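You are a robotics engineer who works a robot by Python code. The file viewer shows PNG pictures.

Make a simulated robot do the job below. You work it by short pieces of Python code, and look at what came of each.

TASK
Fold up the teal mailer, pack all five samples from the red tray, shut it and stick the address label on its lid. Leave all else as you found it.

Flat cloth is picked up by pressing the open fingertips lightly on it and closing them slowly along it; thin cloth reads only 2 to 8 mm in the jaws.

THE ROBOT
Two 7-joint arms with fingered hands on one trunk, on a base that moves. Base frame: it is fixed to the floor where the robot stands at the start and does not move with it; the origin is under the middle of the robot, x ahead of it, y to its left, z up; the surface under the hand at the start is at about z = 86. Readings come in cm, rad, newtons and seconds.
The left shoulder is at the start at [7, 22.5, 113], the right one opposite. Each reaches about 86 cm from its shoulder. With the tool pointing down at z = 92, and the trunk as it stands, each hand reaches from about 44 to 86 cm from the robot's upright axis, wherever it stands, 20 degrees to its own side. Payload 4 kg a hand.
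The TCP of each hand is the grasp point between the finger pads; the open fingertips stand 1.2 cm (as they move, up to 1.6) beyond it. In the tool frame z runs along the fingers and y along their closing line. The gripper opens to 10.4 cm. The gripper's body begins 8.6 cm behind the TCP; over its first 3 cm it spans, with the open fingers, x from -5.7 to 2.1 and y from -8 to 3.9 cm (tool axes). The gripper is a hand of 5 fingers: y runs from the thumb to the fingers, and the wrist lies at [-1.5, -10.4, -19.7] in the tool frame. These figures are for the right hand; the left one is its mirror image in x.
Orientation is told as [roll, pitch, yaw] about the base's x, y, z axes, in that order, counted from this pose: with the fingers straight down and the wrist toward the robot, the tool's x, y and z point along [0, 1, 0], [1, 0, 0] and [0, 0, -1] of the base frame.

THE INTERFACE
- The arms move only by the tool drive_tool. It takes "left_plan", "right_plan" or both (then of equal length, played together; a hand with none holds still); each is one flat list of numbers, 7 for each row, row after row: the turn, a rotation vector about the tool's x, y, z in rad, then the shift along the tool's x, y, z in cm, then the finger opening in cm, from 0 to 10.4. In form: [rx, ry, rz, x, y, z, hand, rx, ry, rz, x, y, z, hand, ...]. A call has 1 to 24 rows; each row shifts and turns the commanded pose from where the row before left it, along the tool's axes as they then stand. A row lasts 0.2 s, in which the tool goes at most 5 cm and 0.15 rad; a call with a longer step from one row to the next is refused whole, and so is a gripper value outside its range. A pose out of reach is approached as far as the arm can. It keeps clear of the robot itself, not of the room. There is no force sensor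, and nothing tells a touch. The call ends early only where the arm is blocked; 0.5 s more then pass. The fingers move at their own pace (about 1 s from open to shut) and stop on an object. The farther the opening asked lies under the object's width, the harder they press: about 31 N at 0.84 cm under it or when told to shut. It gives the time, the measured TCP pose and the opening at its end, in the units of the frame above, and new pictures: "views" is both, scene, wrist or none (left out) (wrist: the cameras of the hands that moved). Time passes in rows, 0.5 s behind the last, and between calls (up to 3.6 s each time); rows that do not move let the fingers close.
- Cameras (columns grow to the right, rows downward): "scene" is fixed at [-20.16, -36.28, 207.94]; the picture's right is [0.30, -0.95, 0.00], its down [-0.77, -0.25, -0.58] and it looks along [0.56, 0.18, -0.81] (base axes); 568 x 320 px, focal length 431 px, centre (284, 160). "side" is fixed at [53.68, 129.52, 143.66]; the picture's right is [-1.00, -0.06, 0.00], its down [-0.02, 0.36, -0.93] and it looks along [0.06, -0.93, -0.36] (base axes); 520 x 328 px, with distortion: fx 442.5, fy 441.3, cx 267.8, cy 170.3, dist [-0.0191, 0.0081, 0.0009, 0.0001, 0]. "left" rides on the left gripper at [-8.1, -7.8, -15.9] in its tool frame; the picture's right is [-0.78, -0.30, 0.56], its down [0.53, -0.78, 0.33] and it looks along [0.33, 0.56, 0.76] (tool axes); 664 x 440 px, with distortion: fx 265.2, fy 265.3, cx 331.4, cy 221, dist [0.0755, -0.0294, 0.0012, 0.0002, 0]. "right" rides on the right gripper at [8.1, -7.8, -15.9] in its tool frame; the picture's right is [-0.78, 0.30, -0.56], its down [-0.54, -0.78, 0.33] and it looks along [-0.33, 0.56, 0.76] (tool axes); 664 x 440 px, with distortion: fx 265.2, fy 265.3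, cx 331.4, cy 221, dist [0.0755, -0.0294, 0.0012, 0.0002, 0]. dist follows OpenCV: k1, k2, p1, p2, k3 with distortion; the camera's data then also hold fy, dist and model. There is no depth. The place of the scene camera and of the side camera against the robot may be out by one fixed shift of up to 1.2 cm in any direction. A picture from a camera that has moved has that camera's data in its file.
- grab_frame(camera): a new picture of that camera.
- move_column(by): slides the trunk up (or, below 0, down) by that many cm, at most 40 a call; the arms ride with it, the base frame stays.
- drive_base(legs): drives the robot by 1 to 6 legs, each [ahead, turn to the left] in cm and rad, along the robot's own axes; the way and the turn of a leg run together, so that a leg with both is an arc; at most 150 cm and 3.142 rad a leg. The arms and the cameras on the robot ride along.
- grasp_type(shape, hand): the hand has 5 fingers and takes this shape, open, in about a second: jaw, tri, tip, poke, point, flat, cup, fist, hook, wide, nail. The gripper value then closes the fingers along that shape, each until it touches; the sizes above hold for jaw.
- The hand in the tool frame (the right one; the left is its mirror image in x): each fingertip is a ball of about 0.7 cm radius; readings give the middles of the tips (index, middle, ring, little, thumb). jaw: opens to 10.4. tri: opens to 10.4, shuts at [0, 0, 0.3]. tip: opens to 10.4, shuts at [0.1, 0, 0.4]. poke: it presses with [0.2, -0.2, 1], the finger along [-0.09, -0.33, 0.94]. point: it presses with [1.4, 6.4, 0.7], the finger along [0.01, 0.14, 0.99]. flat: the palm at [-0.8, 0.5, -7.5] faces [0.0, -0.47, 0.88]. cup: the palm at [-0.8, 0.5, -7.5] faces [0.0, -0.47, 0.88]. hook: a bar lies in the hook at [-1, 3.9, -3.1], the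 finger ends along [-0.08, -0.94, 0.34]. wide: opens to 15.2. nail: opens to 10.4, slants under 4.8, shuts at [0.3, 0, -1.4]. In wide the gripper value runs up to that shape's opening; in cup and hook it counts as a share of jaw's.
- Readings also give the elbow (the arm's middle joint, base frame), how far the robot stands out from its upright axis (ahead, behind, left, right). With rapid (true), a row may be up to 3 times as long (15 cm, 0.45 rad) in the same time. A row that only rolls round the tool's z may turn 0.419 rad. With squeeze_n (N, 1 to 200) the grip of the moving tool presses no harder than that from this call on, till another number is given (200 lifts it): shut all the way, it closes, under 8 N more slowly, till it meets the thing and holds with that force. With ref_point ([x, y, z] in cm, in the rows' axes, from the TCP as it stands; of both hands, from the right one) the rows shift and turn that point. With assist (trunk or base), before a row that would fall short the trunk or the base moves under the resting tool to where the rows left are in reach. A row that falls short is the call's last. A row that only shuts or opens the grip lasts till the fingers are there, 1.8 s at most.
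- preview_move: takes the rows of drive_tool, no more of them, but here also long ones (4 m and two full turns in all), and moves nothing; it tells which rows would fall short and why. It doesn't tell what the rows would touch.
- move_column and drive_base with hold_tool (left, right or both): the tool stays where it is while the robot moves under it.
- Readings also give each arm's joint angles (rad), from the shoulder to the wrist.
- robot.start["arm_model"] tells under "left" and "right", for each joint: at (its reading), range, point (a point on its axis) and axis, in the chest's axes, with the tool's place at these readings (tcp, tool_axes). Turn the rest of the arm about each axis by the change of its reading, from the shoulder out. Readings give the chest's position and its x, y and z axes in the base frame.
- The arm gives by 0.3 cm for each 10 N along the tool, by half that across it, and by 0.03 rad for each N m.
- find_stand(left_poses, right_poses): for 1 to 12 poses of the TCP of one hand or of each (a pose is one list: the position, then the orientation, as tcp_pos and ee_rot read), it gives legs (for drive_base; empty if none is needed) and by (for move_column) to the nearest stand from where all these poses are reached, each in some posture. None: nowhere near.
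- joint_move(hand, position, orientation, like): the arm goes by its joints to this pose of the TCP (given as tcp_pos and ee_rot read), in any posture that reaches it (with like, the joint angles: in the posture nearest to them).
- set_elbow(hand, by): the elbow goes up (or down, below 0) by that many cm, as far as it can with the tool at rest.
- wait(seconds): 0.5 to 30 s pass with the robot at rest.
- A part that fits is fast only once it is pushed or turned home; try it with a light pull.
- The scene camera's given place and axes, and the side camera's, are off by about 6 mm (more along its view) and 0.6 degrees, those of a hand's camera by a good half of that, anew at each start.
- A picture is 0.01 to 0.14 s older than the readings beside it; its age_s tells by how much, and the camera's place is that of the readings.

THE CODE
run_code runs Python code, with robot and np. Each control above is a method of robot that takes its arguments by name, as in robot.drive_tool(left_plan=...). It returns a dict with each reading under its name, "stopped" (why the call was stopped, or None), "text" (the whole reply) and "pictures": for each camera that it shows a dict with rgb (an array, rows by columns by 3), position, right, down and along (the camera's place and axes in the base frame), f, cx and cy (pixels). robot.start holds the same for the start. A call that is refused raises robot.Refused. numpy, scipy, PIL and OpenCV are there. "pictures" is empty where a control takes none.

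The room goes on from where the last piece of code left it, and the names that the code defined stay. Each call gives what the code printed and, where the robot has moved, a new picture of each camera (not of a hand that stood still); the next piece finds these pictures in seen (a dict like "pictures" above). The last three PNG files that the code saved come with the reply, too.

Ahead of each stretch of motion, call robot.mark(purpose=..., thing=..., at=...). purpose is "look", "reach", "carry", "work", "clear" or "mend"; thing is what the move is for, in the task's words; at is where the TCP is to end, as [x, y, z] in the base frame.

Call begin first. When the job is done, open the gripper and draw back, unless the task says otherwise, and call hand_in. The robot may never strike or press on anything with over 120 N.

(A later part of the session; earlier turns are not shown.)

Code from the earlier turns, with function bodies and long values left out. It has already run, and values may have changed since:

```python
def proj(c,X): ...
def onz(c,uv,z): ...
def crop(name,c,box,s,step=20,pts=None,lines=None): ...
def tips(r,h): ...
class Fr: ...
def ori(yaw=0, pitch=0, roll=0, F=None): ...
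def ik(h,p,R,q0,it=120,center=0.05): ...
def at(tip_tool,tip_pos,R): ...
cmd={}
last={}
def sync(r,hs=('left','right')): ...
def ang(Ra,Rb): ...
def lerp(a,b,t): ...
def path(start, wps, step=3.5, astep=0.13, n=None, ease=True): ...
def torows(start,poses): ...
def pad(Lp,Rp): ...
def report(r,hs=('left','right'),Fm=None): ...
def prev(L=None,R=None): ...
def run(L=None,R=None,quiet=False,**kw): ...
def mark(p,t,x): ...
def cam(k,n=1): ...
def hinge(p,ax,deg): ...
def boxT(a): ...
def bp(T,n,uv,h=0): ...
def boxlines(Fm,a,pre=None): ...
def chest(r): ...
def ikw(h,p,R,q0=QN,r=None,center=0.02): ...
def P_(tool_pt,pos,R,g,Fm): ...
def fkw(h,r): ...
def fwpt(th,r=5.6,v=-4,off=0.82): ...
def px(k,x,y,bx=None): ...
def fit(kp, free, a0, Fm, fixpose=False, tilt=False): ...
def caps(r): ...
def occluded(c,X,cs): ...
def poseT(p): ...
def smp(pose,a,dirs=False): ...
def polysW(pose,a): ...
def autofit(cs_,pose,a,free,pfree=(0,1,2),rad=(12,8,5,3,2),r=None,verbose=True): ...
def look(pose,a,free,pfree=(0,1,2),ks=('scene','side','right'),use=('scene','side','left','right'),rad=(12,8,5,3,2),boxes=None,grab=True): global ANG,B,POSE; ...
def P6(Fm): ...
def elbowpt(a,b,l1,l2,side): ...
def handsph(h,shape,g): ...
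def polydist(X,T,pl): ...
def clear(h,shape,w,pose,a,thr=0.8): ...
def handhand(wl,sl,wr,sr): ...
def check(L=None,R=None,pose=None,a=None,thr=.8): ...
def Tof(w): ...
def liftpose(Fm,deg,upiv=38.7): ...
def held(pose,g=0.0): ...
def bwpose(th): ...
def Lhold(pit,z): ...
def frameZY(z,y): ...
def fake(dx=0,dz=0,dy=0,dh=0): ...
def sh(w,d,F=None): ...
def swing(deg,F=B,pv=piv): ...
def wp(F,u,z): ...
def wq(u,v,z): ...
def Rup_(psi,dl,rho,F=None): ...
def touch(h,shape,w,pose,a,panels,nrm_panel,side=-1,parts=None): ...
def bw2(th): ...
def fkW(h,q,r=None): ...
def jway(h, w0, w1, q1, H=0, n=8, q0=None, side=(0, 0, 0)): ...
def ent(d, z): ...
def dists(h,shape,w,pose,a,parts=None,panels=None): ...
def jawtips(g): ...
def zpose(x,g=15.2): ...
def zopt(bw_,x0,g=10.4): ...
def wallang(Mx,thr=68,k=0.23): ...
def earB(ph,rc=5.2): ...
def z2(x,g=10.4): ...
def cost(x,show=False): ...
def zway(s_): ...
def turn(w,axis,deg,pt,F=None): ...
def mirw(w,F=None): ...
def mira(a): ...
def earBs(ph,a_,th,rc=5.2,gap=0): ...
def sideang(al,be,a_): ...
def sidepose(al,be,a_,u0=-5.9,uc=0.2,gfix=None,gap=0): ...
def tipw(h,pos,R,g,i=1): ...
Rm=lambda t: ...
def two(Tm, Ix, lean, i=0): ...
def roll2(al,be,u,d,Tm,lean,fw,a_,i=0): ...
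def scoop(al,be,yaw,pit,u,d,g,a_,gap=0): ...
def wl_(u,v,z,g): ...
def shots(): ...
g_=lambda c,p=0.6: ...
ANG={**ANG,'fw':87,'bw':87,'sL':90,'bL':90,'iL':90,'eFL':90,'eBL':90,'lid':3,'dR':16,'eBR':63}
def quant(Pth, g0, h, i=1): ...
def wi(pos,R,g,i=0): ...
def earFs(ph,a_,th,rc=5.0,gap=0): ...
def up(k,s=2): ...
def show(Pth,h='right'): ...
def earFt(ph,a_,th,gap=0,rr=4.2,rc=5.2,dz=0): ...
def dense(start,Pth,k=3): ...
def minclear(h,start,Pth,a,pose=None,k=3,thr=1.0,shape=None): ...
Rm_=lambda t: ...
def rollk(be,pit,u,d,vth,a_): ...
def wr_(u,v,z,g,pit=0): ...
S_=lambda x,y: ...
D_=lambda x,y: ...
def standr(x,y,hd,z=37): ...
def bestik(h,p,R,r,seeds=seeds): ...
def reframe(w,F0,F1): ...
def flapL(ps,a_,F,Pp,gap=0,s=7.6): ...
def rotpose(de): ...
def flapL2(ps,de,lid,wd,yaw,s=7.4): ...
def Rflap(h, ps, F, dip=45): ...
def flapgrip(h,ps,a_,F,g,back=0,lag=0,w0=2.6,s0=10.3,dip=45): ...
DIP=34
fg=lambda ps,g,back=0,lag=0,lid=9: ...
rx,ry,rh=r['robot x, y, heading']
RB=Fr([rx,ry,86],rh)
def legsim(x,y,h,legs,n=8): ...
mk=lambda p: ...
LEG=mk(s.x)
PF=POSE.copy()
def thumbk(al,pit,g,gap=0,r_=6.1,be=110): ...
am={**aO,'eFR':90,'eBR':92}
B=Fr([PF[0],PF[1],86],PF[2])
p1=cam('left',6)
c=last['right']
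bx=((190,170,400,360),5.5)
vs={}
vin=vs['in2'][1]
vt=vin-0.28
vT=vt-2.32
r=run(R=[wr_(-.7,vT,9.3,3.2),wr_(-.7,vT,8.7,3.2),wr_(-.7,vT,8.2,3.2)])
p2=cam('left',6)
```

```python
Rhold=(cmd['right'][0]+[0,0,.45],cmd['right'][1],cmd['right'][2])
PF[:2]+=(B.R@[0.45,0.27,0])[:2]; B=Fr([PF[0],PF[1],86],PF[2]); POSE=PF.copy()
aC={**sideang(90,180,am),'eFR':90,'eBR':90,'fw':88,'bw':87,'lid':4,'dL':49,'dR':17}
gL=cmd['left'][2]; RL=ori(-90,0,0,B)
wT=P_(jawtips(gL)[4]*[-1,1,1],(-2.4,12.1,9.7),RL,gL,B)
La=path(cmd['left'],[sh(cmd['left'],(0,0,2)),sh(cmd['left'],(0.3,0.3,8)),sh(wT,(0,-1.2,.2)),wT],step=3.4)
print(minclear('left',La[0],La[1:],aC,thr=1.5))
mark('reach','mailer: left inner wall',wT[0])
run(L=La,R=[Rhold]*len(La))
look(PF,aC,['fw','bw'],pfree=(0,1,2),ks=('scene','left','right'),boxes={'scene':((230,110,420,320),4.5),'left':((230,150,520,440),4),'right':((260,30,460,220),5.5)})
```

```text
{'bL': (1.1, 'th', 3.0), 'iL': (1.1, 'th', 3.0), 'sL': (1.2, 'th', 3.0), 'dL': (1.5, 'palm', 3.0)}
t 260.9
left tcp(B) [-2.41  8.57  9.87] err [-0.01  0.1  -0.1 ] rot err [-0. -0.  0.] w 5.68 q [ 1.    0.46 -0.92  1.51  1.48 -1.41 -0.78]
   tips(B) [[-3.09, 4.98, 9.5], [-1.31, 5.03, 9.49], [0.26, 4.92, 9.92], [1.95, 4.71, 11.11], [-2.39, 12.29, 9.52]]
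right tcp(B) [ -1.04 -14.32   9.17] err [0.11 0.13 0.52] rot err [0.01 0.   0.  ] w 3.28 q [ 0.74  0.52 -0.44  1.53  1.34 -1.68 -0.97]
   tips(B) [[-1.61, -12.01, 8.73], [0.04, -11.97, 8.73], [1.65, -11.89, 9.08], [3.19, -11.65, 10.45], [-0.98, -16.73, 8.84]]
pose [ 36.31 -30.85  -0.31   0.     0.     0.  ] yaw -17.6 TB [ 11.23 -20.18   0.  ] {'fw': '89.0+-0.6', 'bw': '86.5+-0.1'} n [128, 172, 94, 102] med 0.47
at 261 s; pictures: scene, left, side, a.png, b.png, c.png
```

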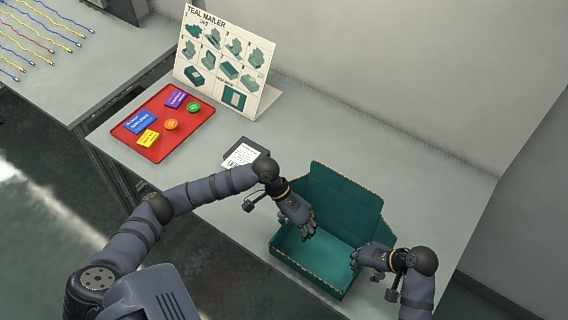

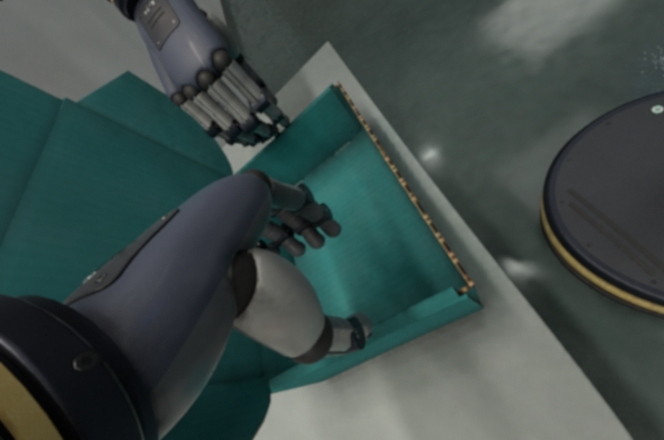

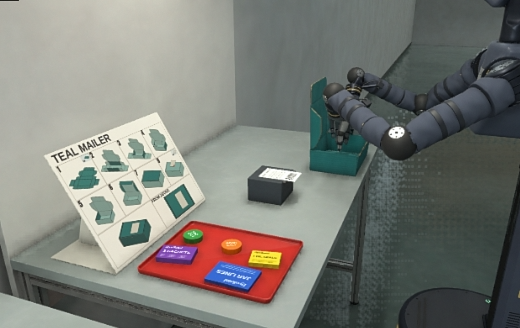

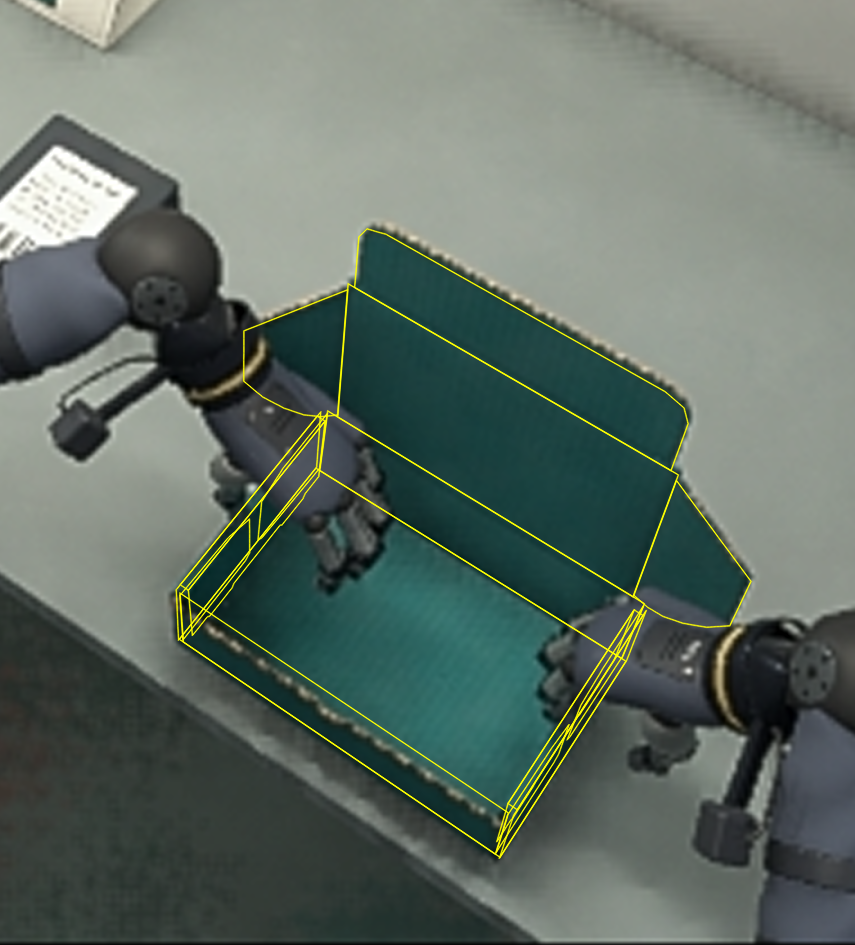

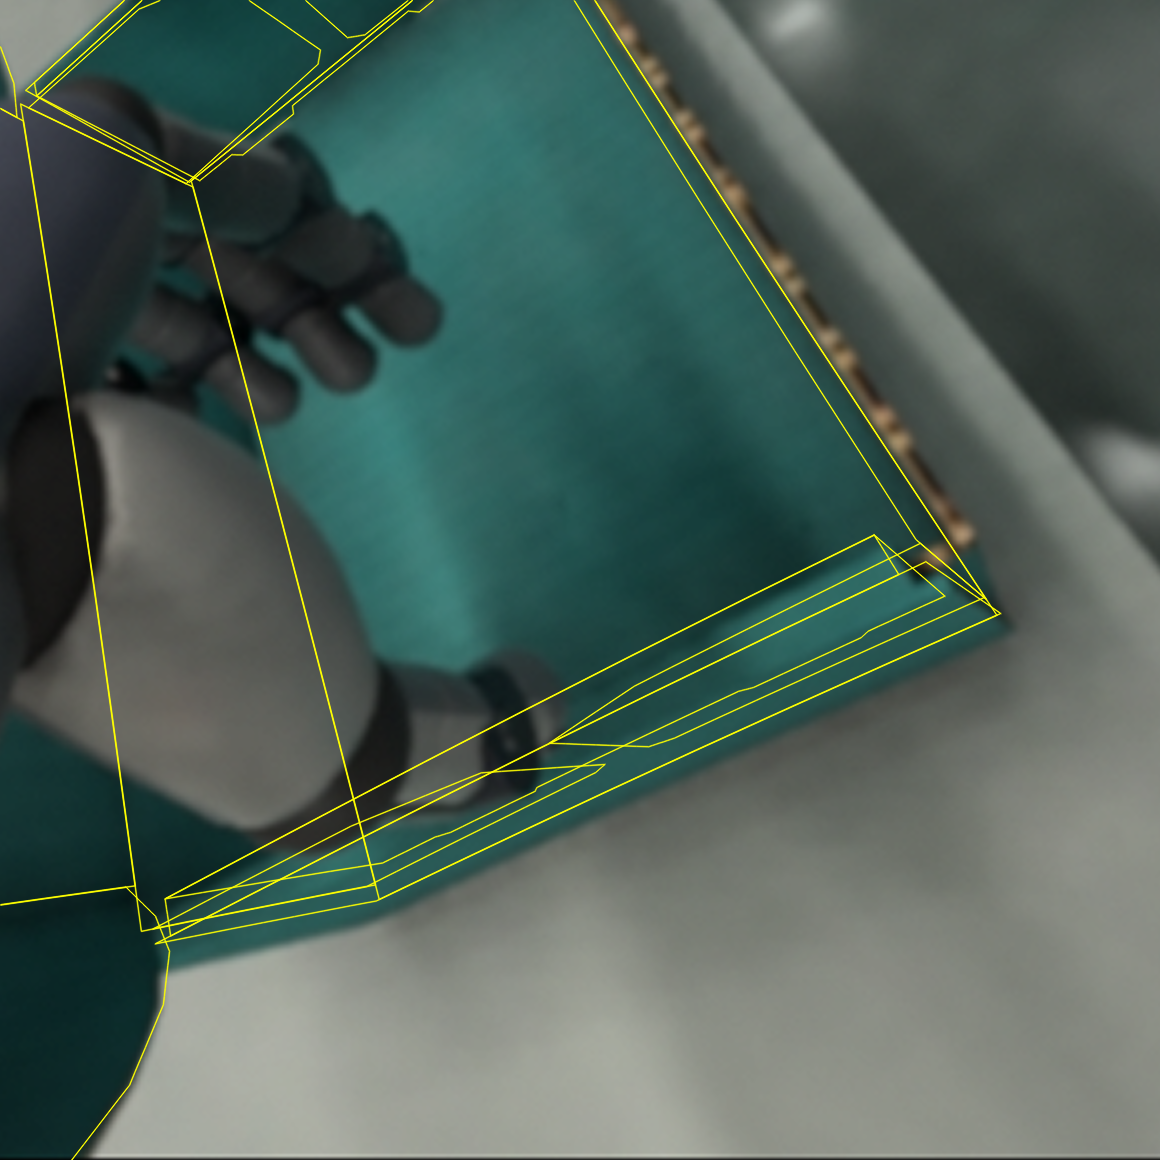

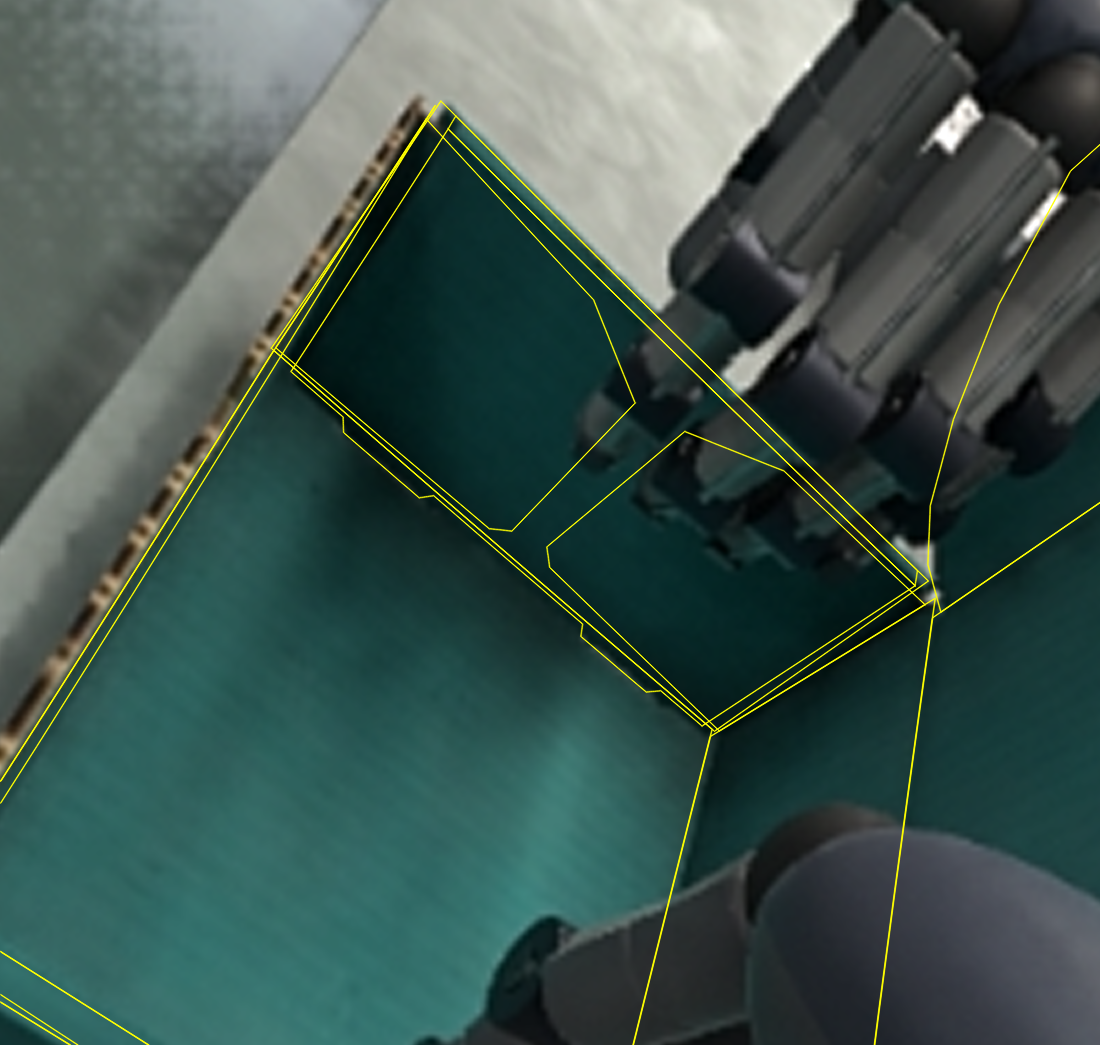

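```python
cl=cam('left',8); cr0=cam('right',8)
crop('a.png',g_(cl,.5),(260,260,500,410),5,step=20)
crop('b.png',g_(cr0,.45),(300,80,400,175),11,step=0)
print(B.l(tips(last['r'],'left'))[4], proj(cl,tips(last['r'],'left')[4]))
```

```text
[-2.01 12.23  9.52] [359.91 325.02]
at 261 s; pictures: a.png, b.png
```

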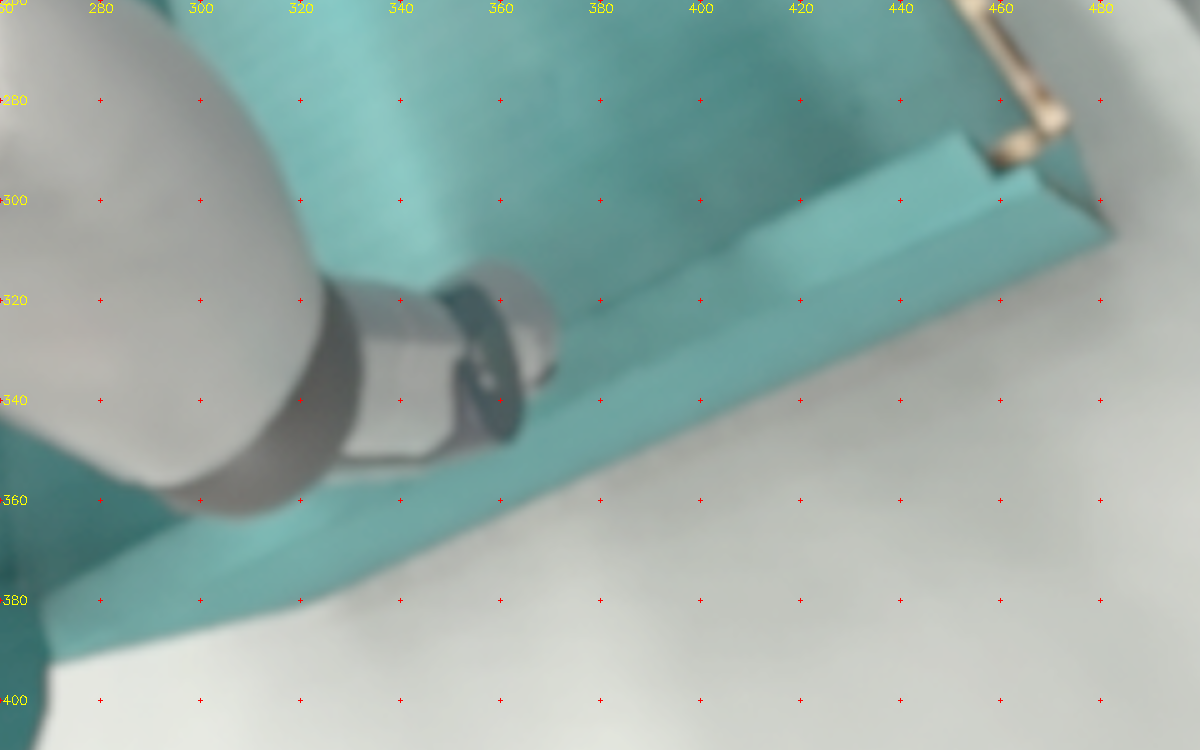

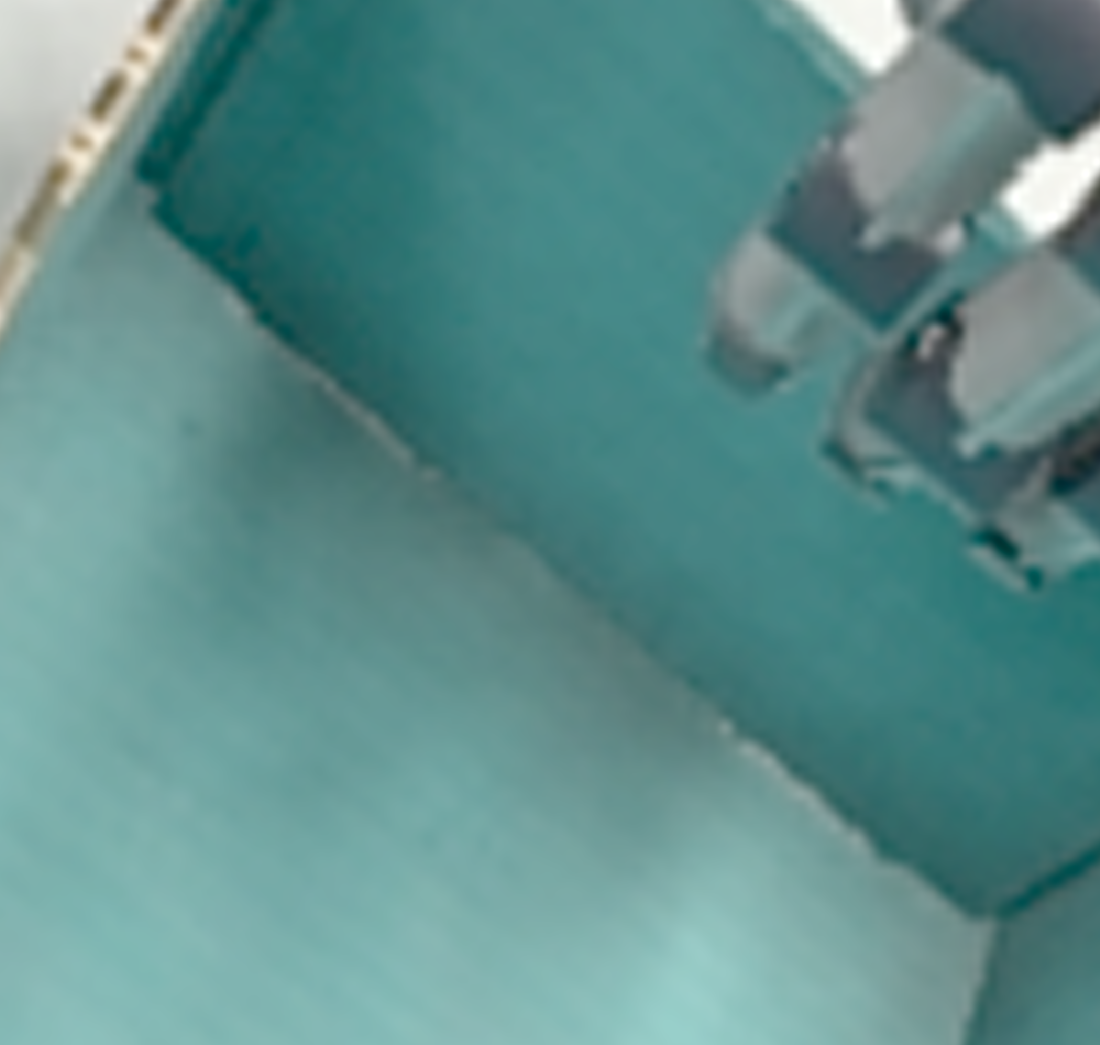

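```python
pi_=B.l(onz(cl,(380,321.5),93.85)); po=B.l(onz(cl,(380,335),93.85)); print(pi_,po)
tv=pi_[1]+0.3; cur=B.l(tips(last['r'],'left'))[4]
dvv=tv-cur[1]; print(dvv)
w=sh(cmd['left'],(0,dvv,0))
mark('work','mailer: left inner wall',sh(w,(0,0,-1.7))[0])
r=run(L=[sh(w,(0,0,-.7)),sh(w,(0,0,-1.3)),sh(w,(0,0,-1.75))])
crop('a.png',g_(cam('left',4),.5),(260,260,500,410),5,step=0)
crop('b.png',g_(cam('right',8),.45),(300,80,400,175),11,step=0)
```

```text
[-2.71 12.22  7.85] [-2.34 12.96  7.85]
0.289947329563887
t 262.0
left tcp(B) [-1.92  8.65  8.68] err [ 0.13 -0.05  0.46] rot err [ 0.01 -0.    0.  ] w 5.77 q [ 0.98  0.46 -0.92  1.5   1.46 -1.4  -0.8 ]
   tips(B) [[-2.64, 5.07, 8.27], [-0.86, 5.1, 8.26], [0.71, 4.97, 8.7], [2.39, 4.74, 9.88], [-1.88, 12.39, 8.32]]
at 262 s; pictures: scene, left, side, a.png, b.png
```

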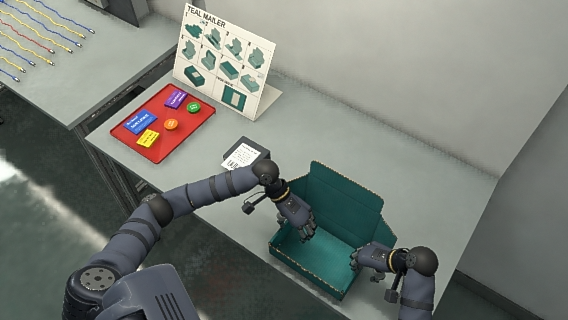

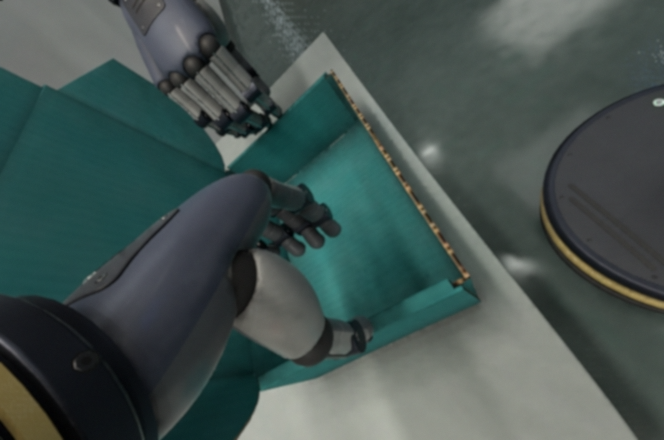

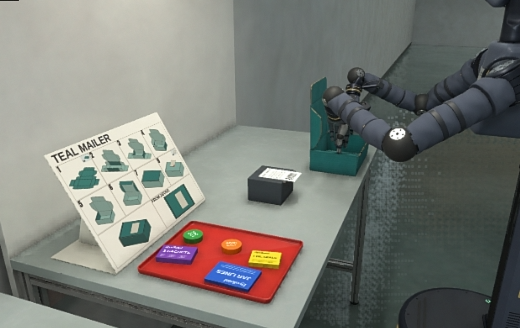

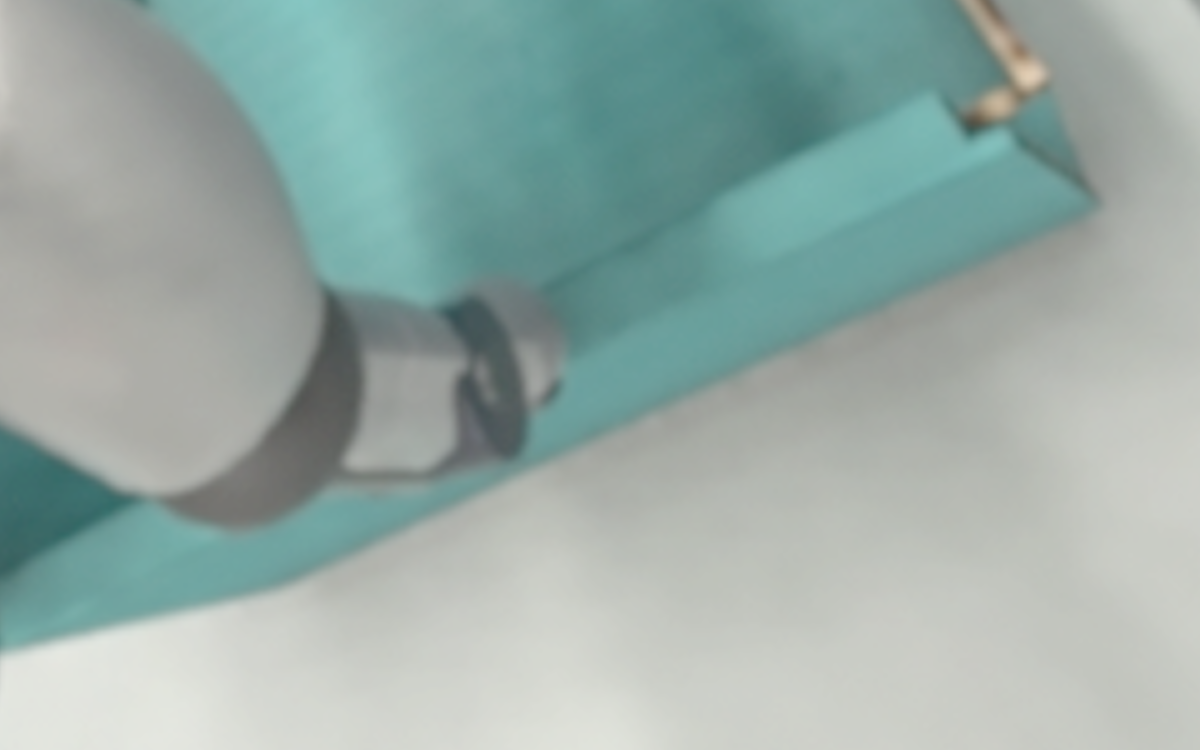

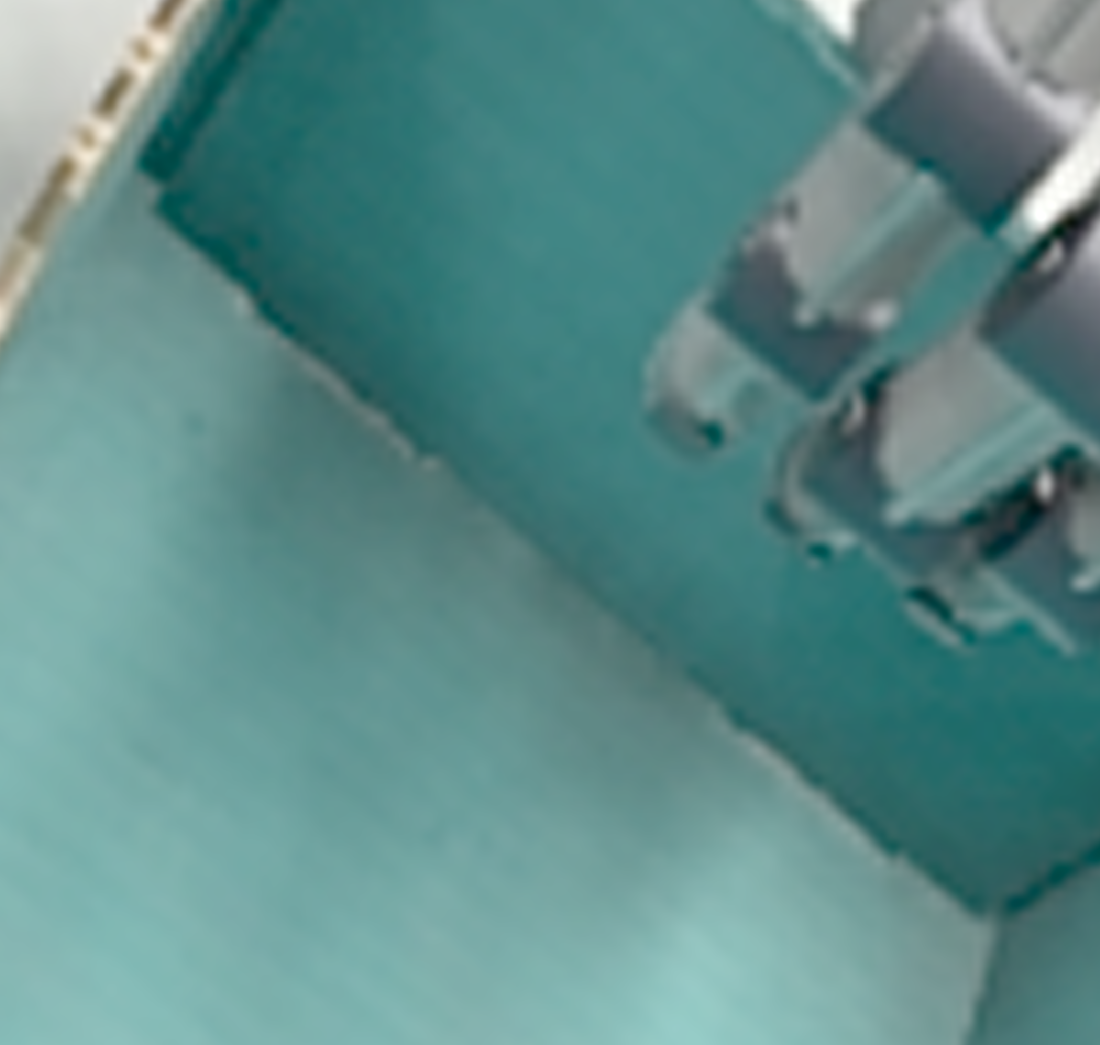

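```python
look(POSE,{**aC,'fw':88,'bw':86.5},['lid','dR','dL'],pfree=(0,1,2),ks=('scene',),boxes={'scene':((230,110,420,320),4.5)})
PN=POSE.copy(); BN=Fr([PN[0],PN[1],86],PN[2]); aC={**ANG}; ld=aC['lid']; d0=aC['dR']
fr=lambda ps,g,back=0,lag=0: flapgrip('right',ps,aC,BN,g,back=back,lag=lag,dip=DIP)[0]
R0_=cmd['right']; wpre=fr(d0,4.5,7.0)
Ra=path(R0_,[sh(R0_,(-.3,0,2.2)),(BN.w([-2.0,-19,15]),lerp(R0_,wpre,.35)[1],3.8),(BN.w([1.5,-21.5,21]),lerp(R0_,wpre,.8)[1],4.5),wpre],step=3.2,astep=.14)
Ra=quant(Ra,R0_[2],'right')
Ri=path(wpre,[fr(d0,4.5,0)],step=2.8)
print(minclear('right',Ra[0],Ra[1:],aC,pose=PN,thr=2),minclear('right',wpre,Ri,aC,pose=PN,thr=2),len(Ra))
Rc_=[fr(d0,2.2),fr(d0,0),fr(d0,0)]
Rr=path(Rc_[-1],[fr(ps,0,lag=lg) for ps,lg in ((26,5),(45,6),(62,6),(80,6),(97,6))],step=2,astep=.13)
print([handhand(cmd['left'],'jaw',w,'jaw') for w in Rr[-3:]])
prev(R=Ra+Ri+Rc_+Rr)
```

```text
pose [ 36.3  -30.89  -0.31   0.     0.     0.  ] yaw -17.5 TB [ 11.23 -20.23   0.  ] {'lid': '4.0+-0.1', 'dR': '20.0+-1.7', 'dL': '53.3+-4.0'} n [125, 165, 93, 110] med 0.46
{'sR': (1.7, 'mid', -0.7), 'bR': (1.7, 'mid', -0.7), 'iR': (1.7, 'mid', -0.7), 'dR': (0.9, 'palm', 1.7)} {} 17
['palm/wrist 9.1', 'palm/wrist 7.6', 'palm/wrist 6.9']
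PREVIEW(37 rows): every row is in reach
right fingertips at the last pose, as now bent (base frame): [[37.9, -45.4, 104.4], [37.1, -44.9, 103.0], [36.0, -44.3, 101.9], [34.3, -43.6, 101.3], [39.9, -41.1, 103.9]]
at 262 s; pictures: scene, side, a.png
```

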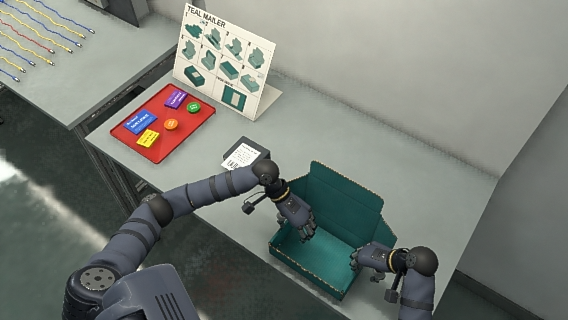

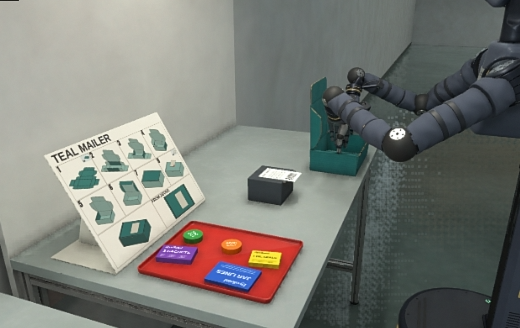

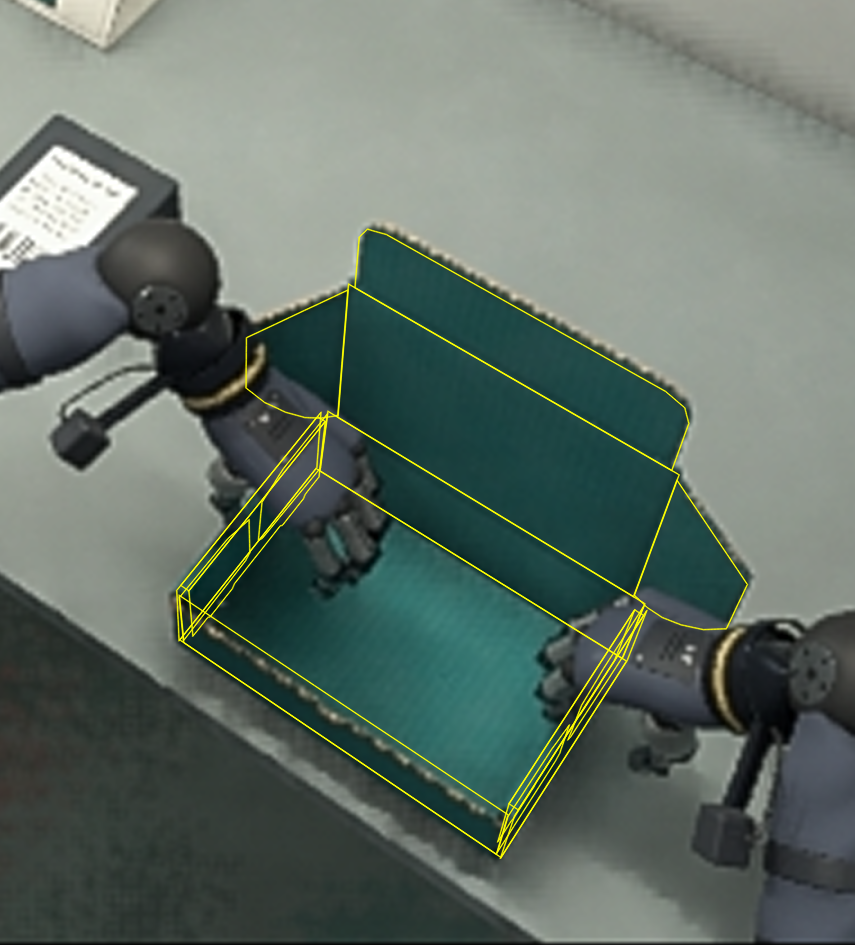

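```python
Ra=path(R0_,[sh(R0_,(-.6,0,2.0)),(BN.w([-3.3,-19,14.5]),lerp(R0_,wpre,.35)[1],3.8),(BN.w([0.5,-22,21]),lerp(R0_,wpre,.8)[1],4.5),wpre],step=3.2,astep=.145)
Ra=quant(Ra,R0_[2],'right')
print(minclear('right',Ra[0],Ra[1:],aC,pose=PN,thr=2),len(Ra))
mark('reach','mailer: right dust flap',Rc_[-1][0])
run(R=Ra+Ri+Rc_,squeeze_n=25)
mark('work','mailer: right dust flap',Rr[-1][0])
run(R=Rr)
look(PN,{**aC,'dR':97},['lid'],pfree=(0,1,2),ks=('scene','left','right'),boxes={'scene':((230,110,420,320),4.5)})
```

```text
{'sR': (1.7, 'mid', -0.7), 'bR': (1.6, 'mid', -0.7), 'iR': (1.7, 'mid', -0.7), 'dR': (1.7, 'palm', 1.3)} 16
t 268.5
right tcp(B) [  7.52 -13.93  18.04] err [ 0.1   0.18 -0.09] rot err [-0.  0.  0.] w 1.0 q [ 0.42  0.35 -0.05  1.88  0.7  -1.18  0.96]
   tips(B) [[8.6, -13.68, 18.52], [8.29, -14.58, 16.96], [7.98, -15.78, 15.8], [7.14, -17.36, 15.17], [7.23, -13.81, 18.25]]
t 271.4
right tcp(B) [  5.7  -10.59  18.23] err [-0.02  0.38  0.11] rot err [-0.01 -0.    0.01] w 0.48 q [ 0.65 -0.07 -0.66  1.65 -0.89 -2.02  2.27]
   tips(B) [[6.12, -11.37, 18.54], [5.2, -11.32, 17.19], [3.97, -11.17, 15.93], [2.19, -10.87, 15.25], [5.96, -10.08, 18.25]]
pose [ 36.32 -30.76  -0.3    0.     0.     0.  ] yaw -17.2 TB [ 11.22 -20.1    0.  ] {'lid': '4.4+-0.2'} n [105, 168, 119] med 0.46
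at 271 s; pictures: scene, right, side, a.png, b.png, c.png
```

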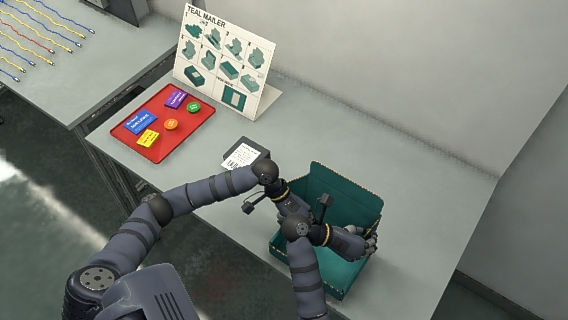

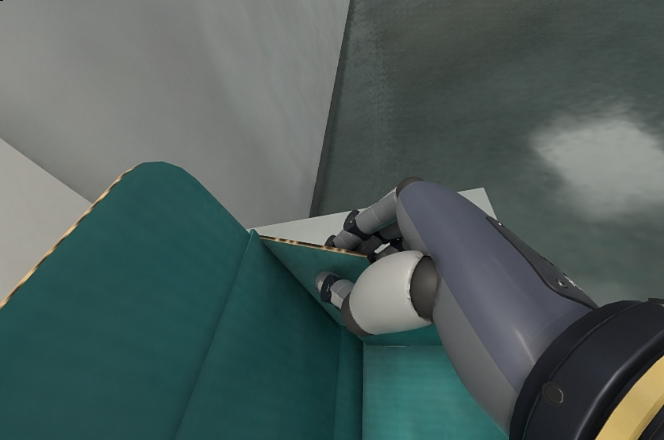

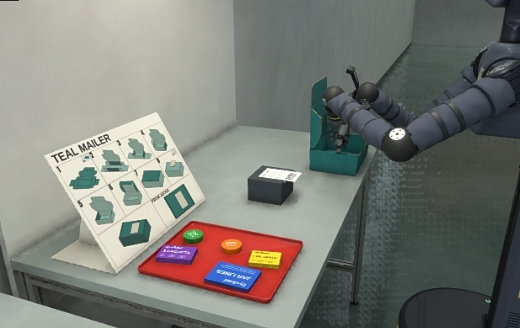

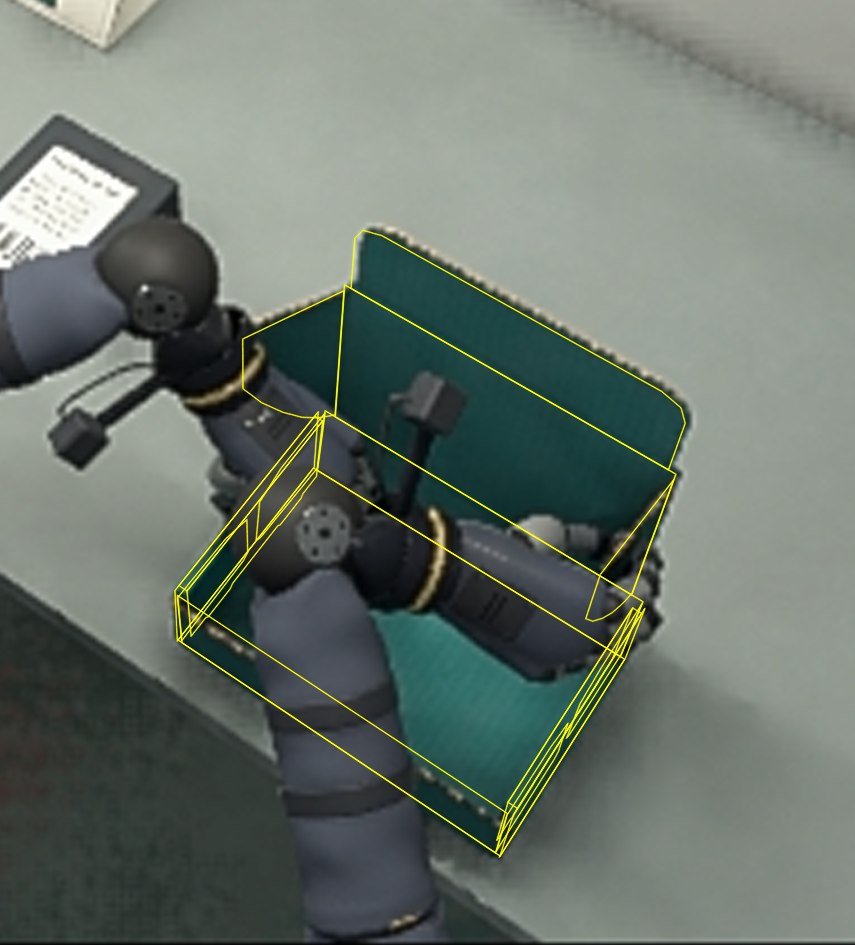

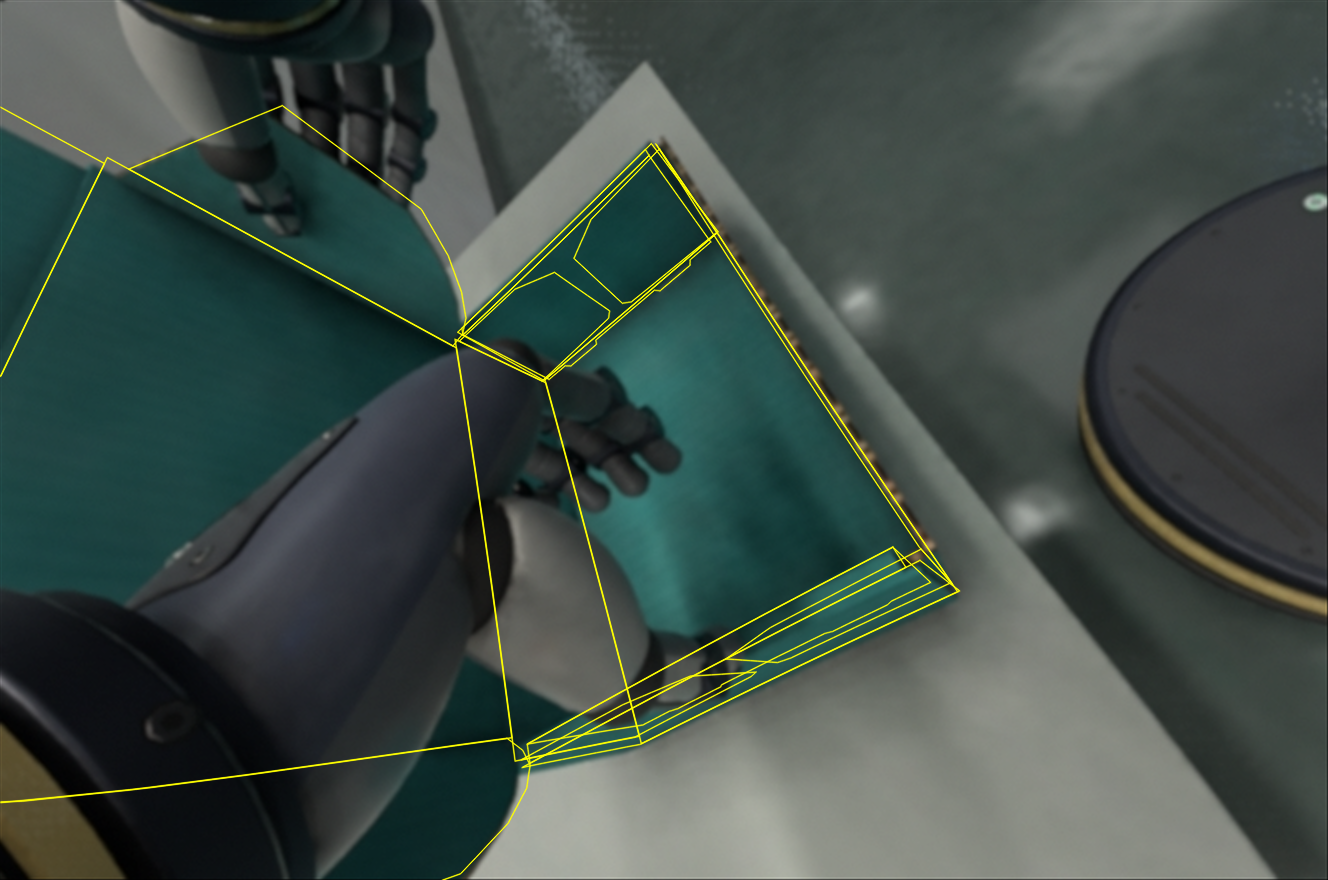

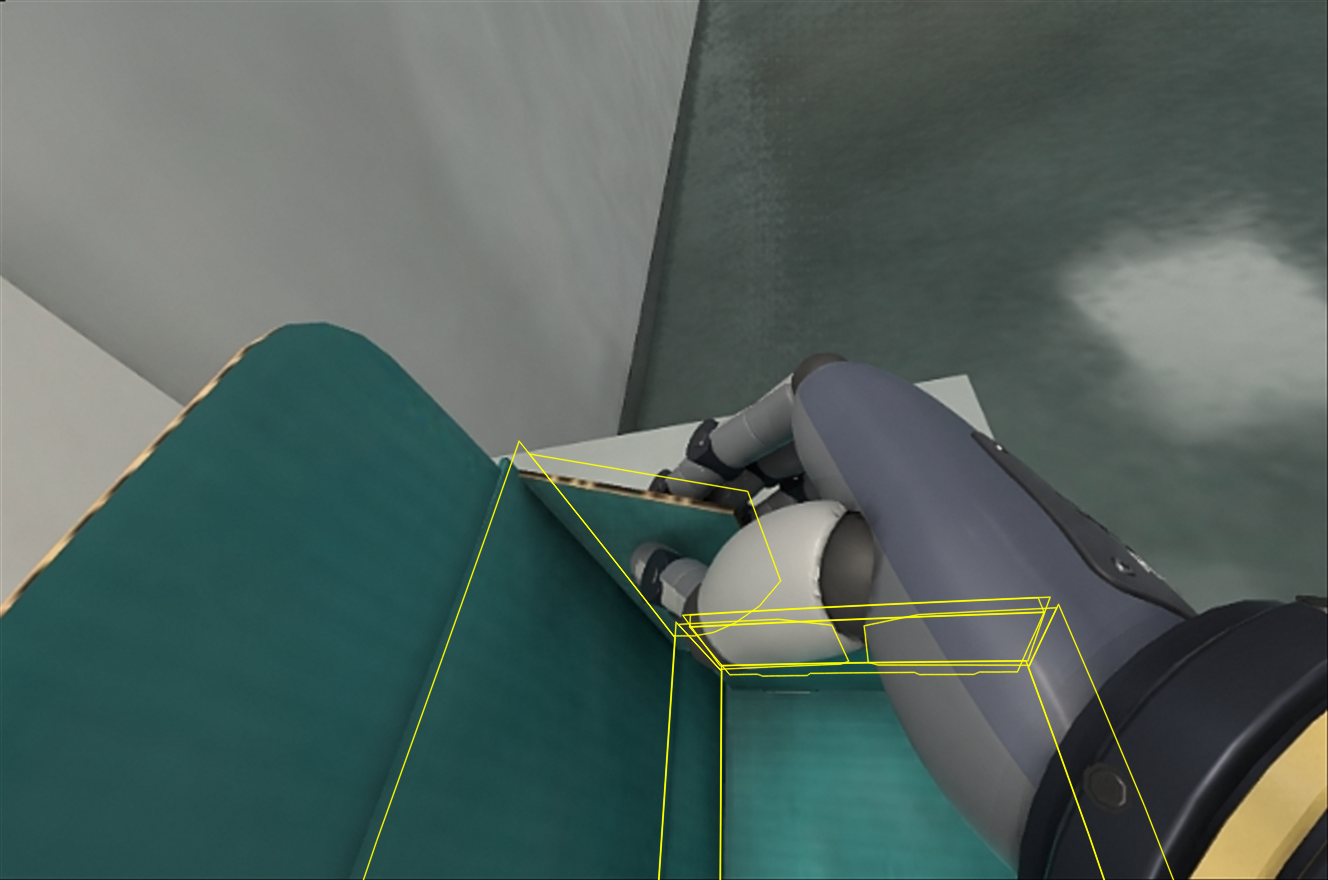

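```python
cr1=cam('right',6)
crop('c.png',g_(cr1),(350,325,450,365),12,step=0)
Rrel=path(cmd['right'],[fr(82,3.0,0.6,4),fr(66,4.6,4.0,0),fr(56,4.6,8.5,0)],step=3,astep=.14,ease=False)
Rpk=(RB.w([41,-28,35]),ori(50,-25,0,RB),4.6)
Ra=Rrel+path(Rrel[-1],[Rpk],step=3.8,astep=.14); Ra=quant(Ra,0,'right'); k=len(Rrel)-1
L0=cmd['left']; Lpk=(RB.w([44,22,22]),ori(-12,-8,0,RB),L0[2])
La=[L0]*k+path(L0,[sh(L0,(-.3,0,2.5)),(sh(L0,(-5,3,7))[0],lerp(L0,Lpk,.3)[1],L0[2]),Lpk],step=3.8,astep=.145)
aP={**aC,'dR':49,'dL':49}
print(len(La),len(Ra),minclear('right',Rrel[-2],Ra[len(Rrel)-1:],aP,pose=PN,thr=2),minclear('left',La[k+1],La[k+2:],aP,pose=PN,thr=2))
for x,y,h in legsim(rx,ry,rh,LEG)[1::2]:
    F=Fr([x,y,86],h); print(clear('left','jaw',reframe(Lpk,RB,F),PN,aP,5),clear('right','jaw',reframe(Rpk,RB,F),PN,aP,5),end=' ')
if prev(L=La,R=Ra):
    mark('clear','mailer',Lpk[0])
    run(L=La,R=Ra,squeeze_n=200)
    look(PN,aP,['lid','dL','dR'],pfree=(0,1,2),ks=('scene','right'),boxes={'scene':((230,110,420,320),4.5)})
```

```text
18 22 {'dR': (1.9, 'idx', -0.7)} {}
{} {} {} {} {} {} {} {} {} {} {} {} {} {} {} {} {} {} {} {} {} {} {} {} PREVIEW(22 rows): every row is in reach
left fingertips at the last pose, as now bent (base frame): [[35.7, -5.8, 108.1], [36.4, -4.2, 108.0], [37.2, -2.8, 108.5], [38.0, -1.4, 109.7], [29.6, -1.9, 107.1]]
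right fingertips at the last pose, as now bent (base frame): [[16.6, -49.9, 121.0], [17.7, -51.3, 121.1], [18.6, -52.5, 121.4], [19.1, -54.2, 122.5], [15.9, -51.0, 120.7]]
t 276.8
left tcp(B) [-11.43  24.95  21.74] err [ 0.1   0.06 -0.26] rot err [-0.  0.  0.] w 5.76 q [ 0.78  1.11 -0.56  2.46  0.95 -1.5   0.86]
   tips(B) [[-8.01, 23.62, 21.87], [-7.73, 25.38, 21.84], [-7.39, 26.92, 22.28], [-7.04, 28.57, 23.47], [-14.89, 25.52, 20.97]]
right tcp(B) [-13.23 -25.16  34.94] err [-0.01 -0.05 -0.09] rot err [ 0.01  0.   -0.  ] w 4.38 q [ 0.09  1.3   0.52  2.17  1.97 -1.17 -0.25]
   tips(B) [[-11.96, -22.66, 35.84], [-10.62, -23.67, 35.83], [-9.35, -24.75, 36.16], [-8.55, -25.95, 37.39], [-14.79, -27.13, 33.34]]
pose [ 35.95 -30.99  -0.32   0.     0.     0.  ] yaw -18.3 TB [ 10.93 -20.43   0.  ] {'lid': '3.4+-0.1', 'dL': '48.0+-1.1', 'dR': '46.5+-1.1'} n [195, 246, 91, 168] med 0.41
at 277 s; pictures: scene, right, left, side, c.png, a.png, b.png
```

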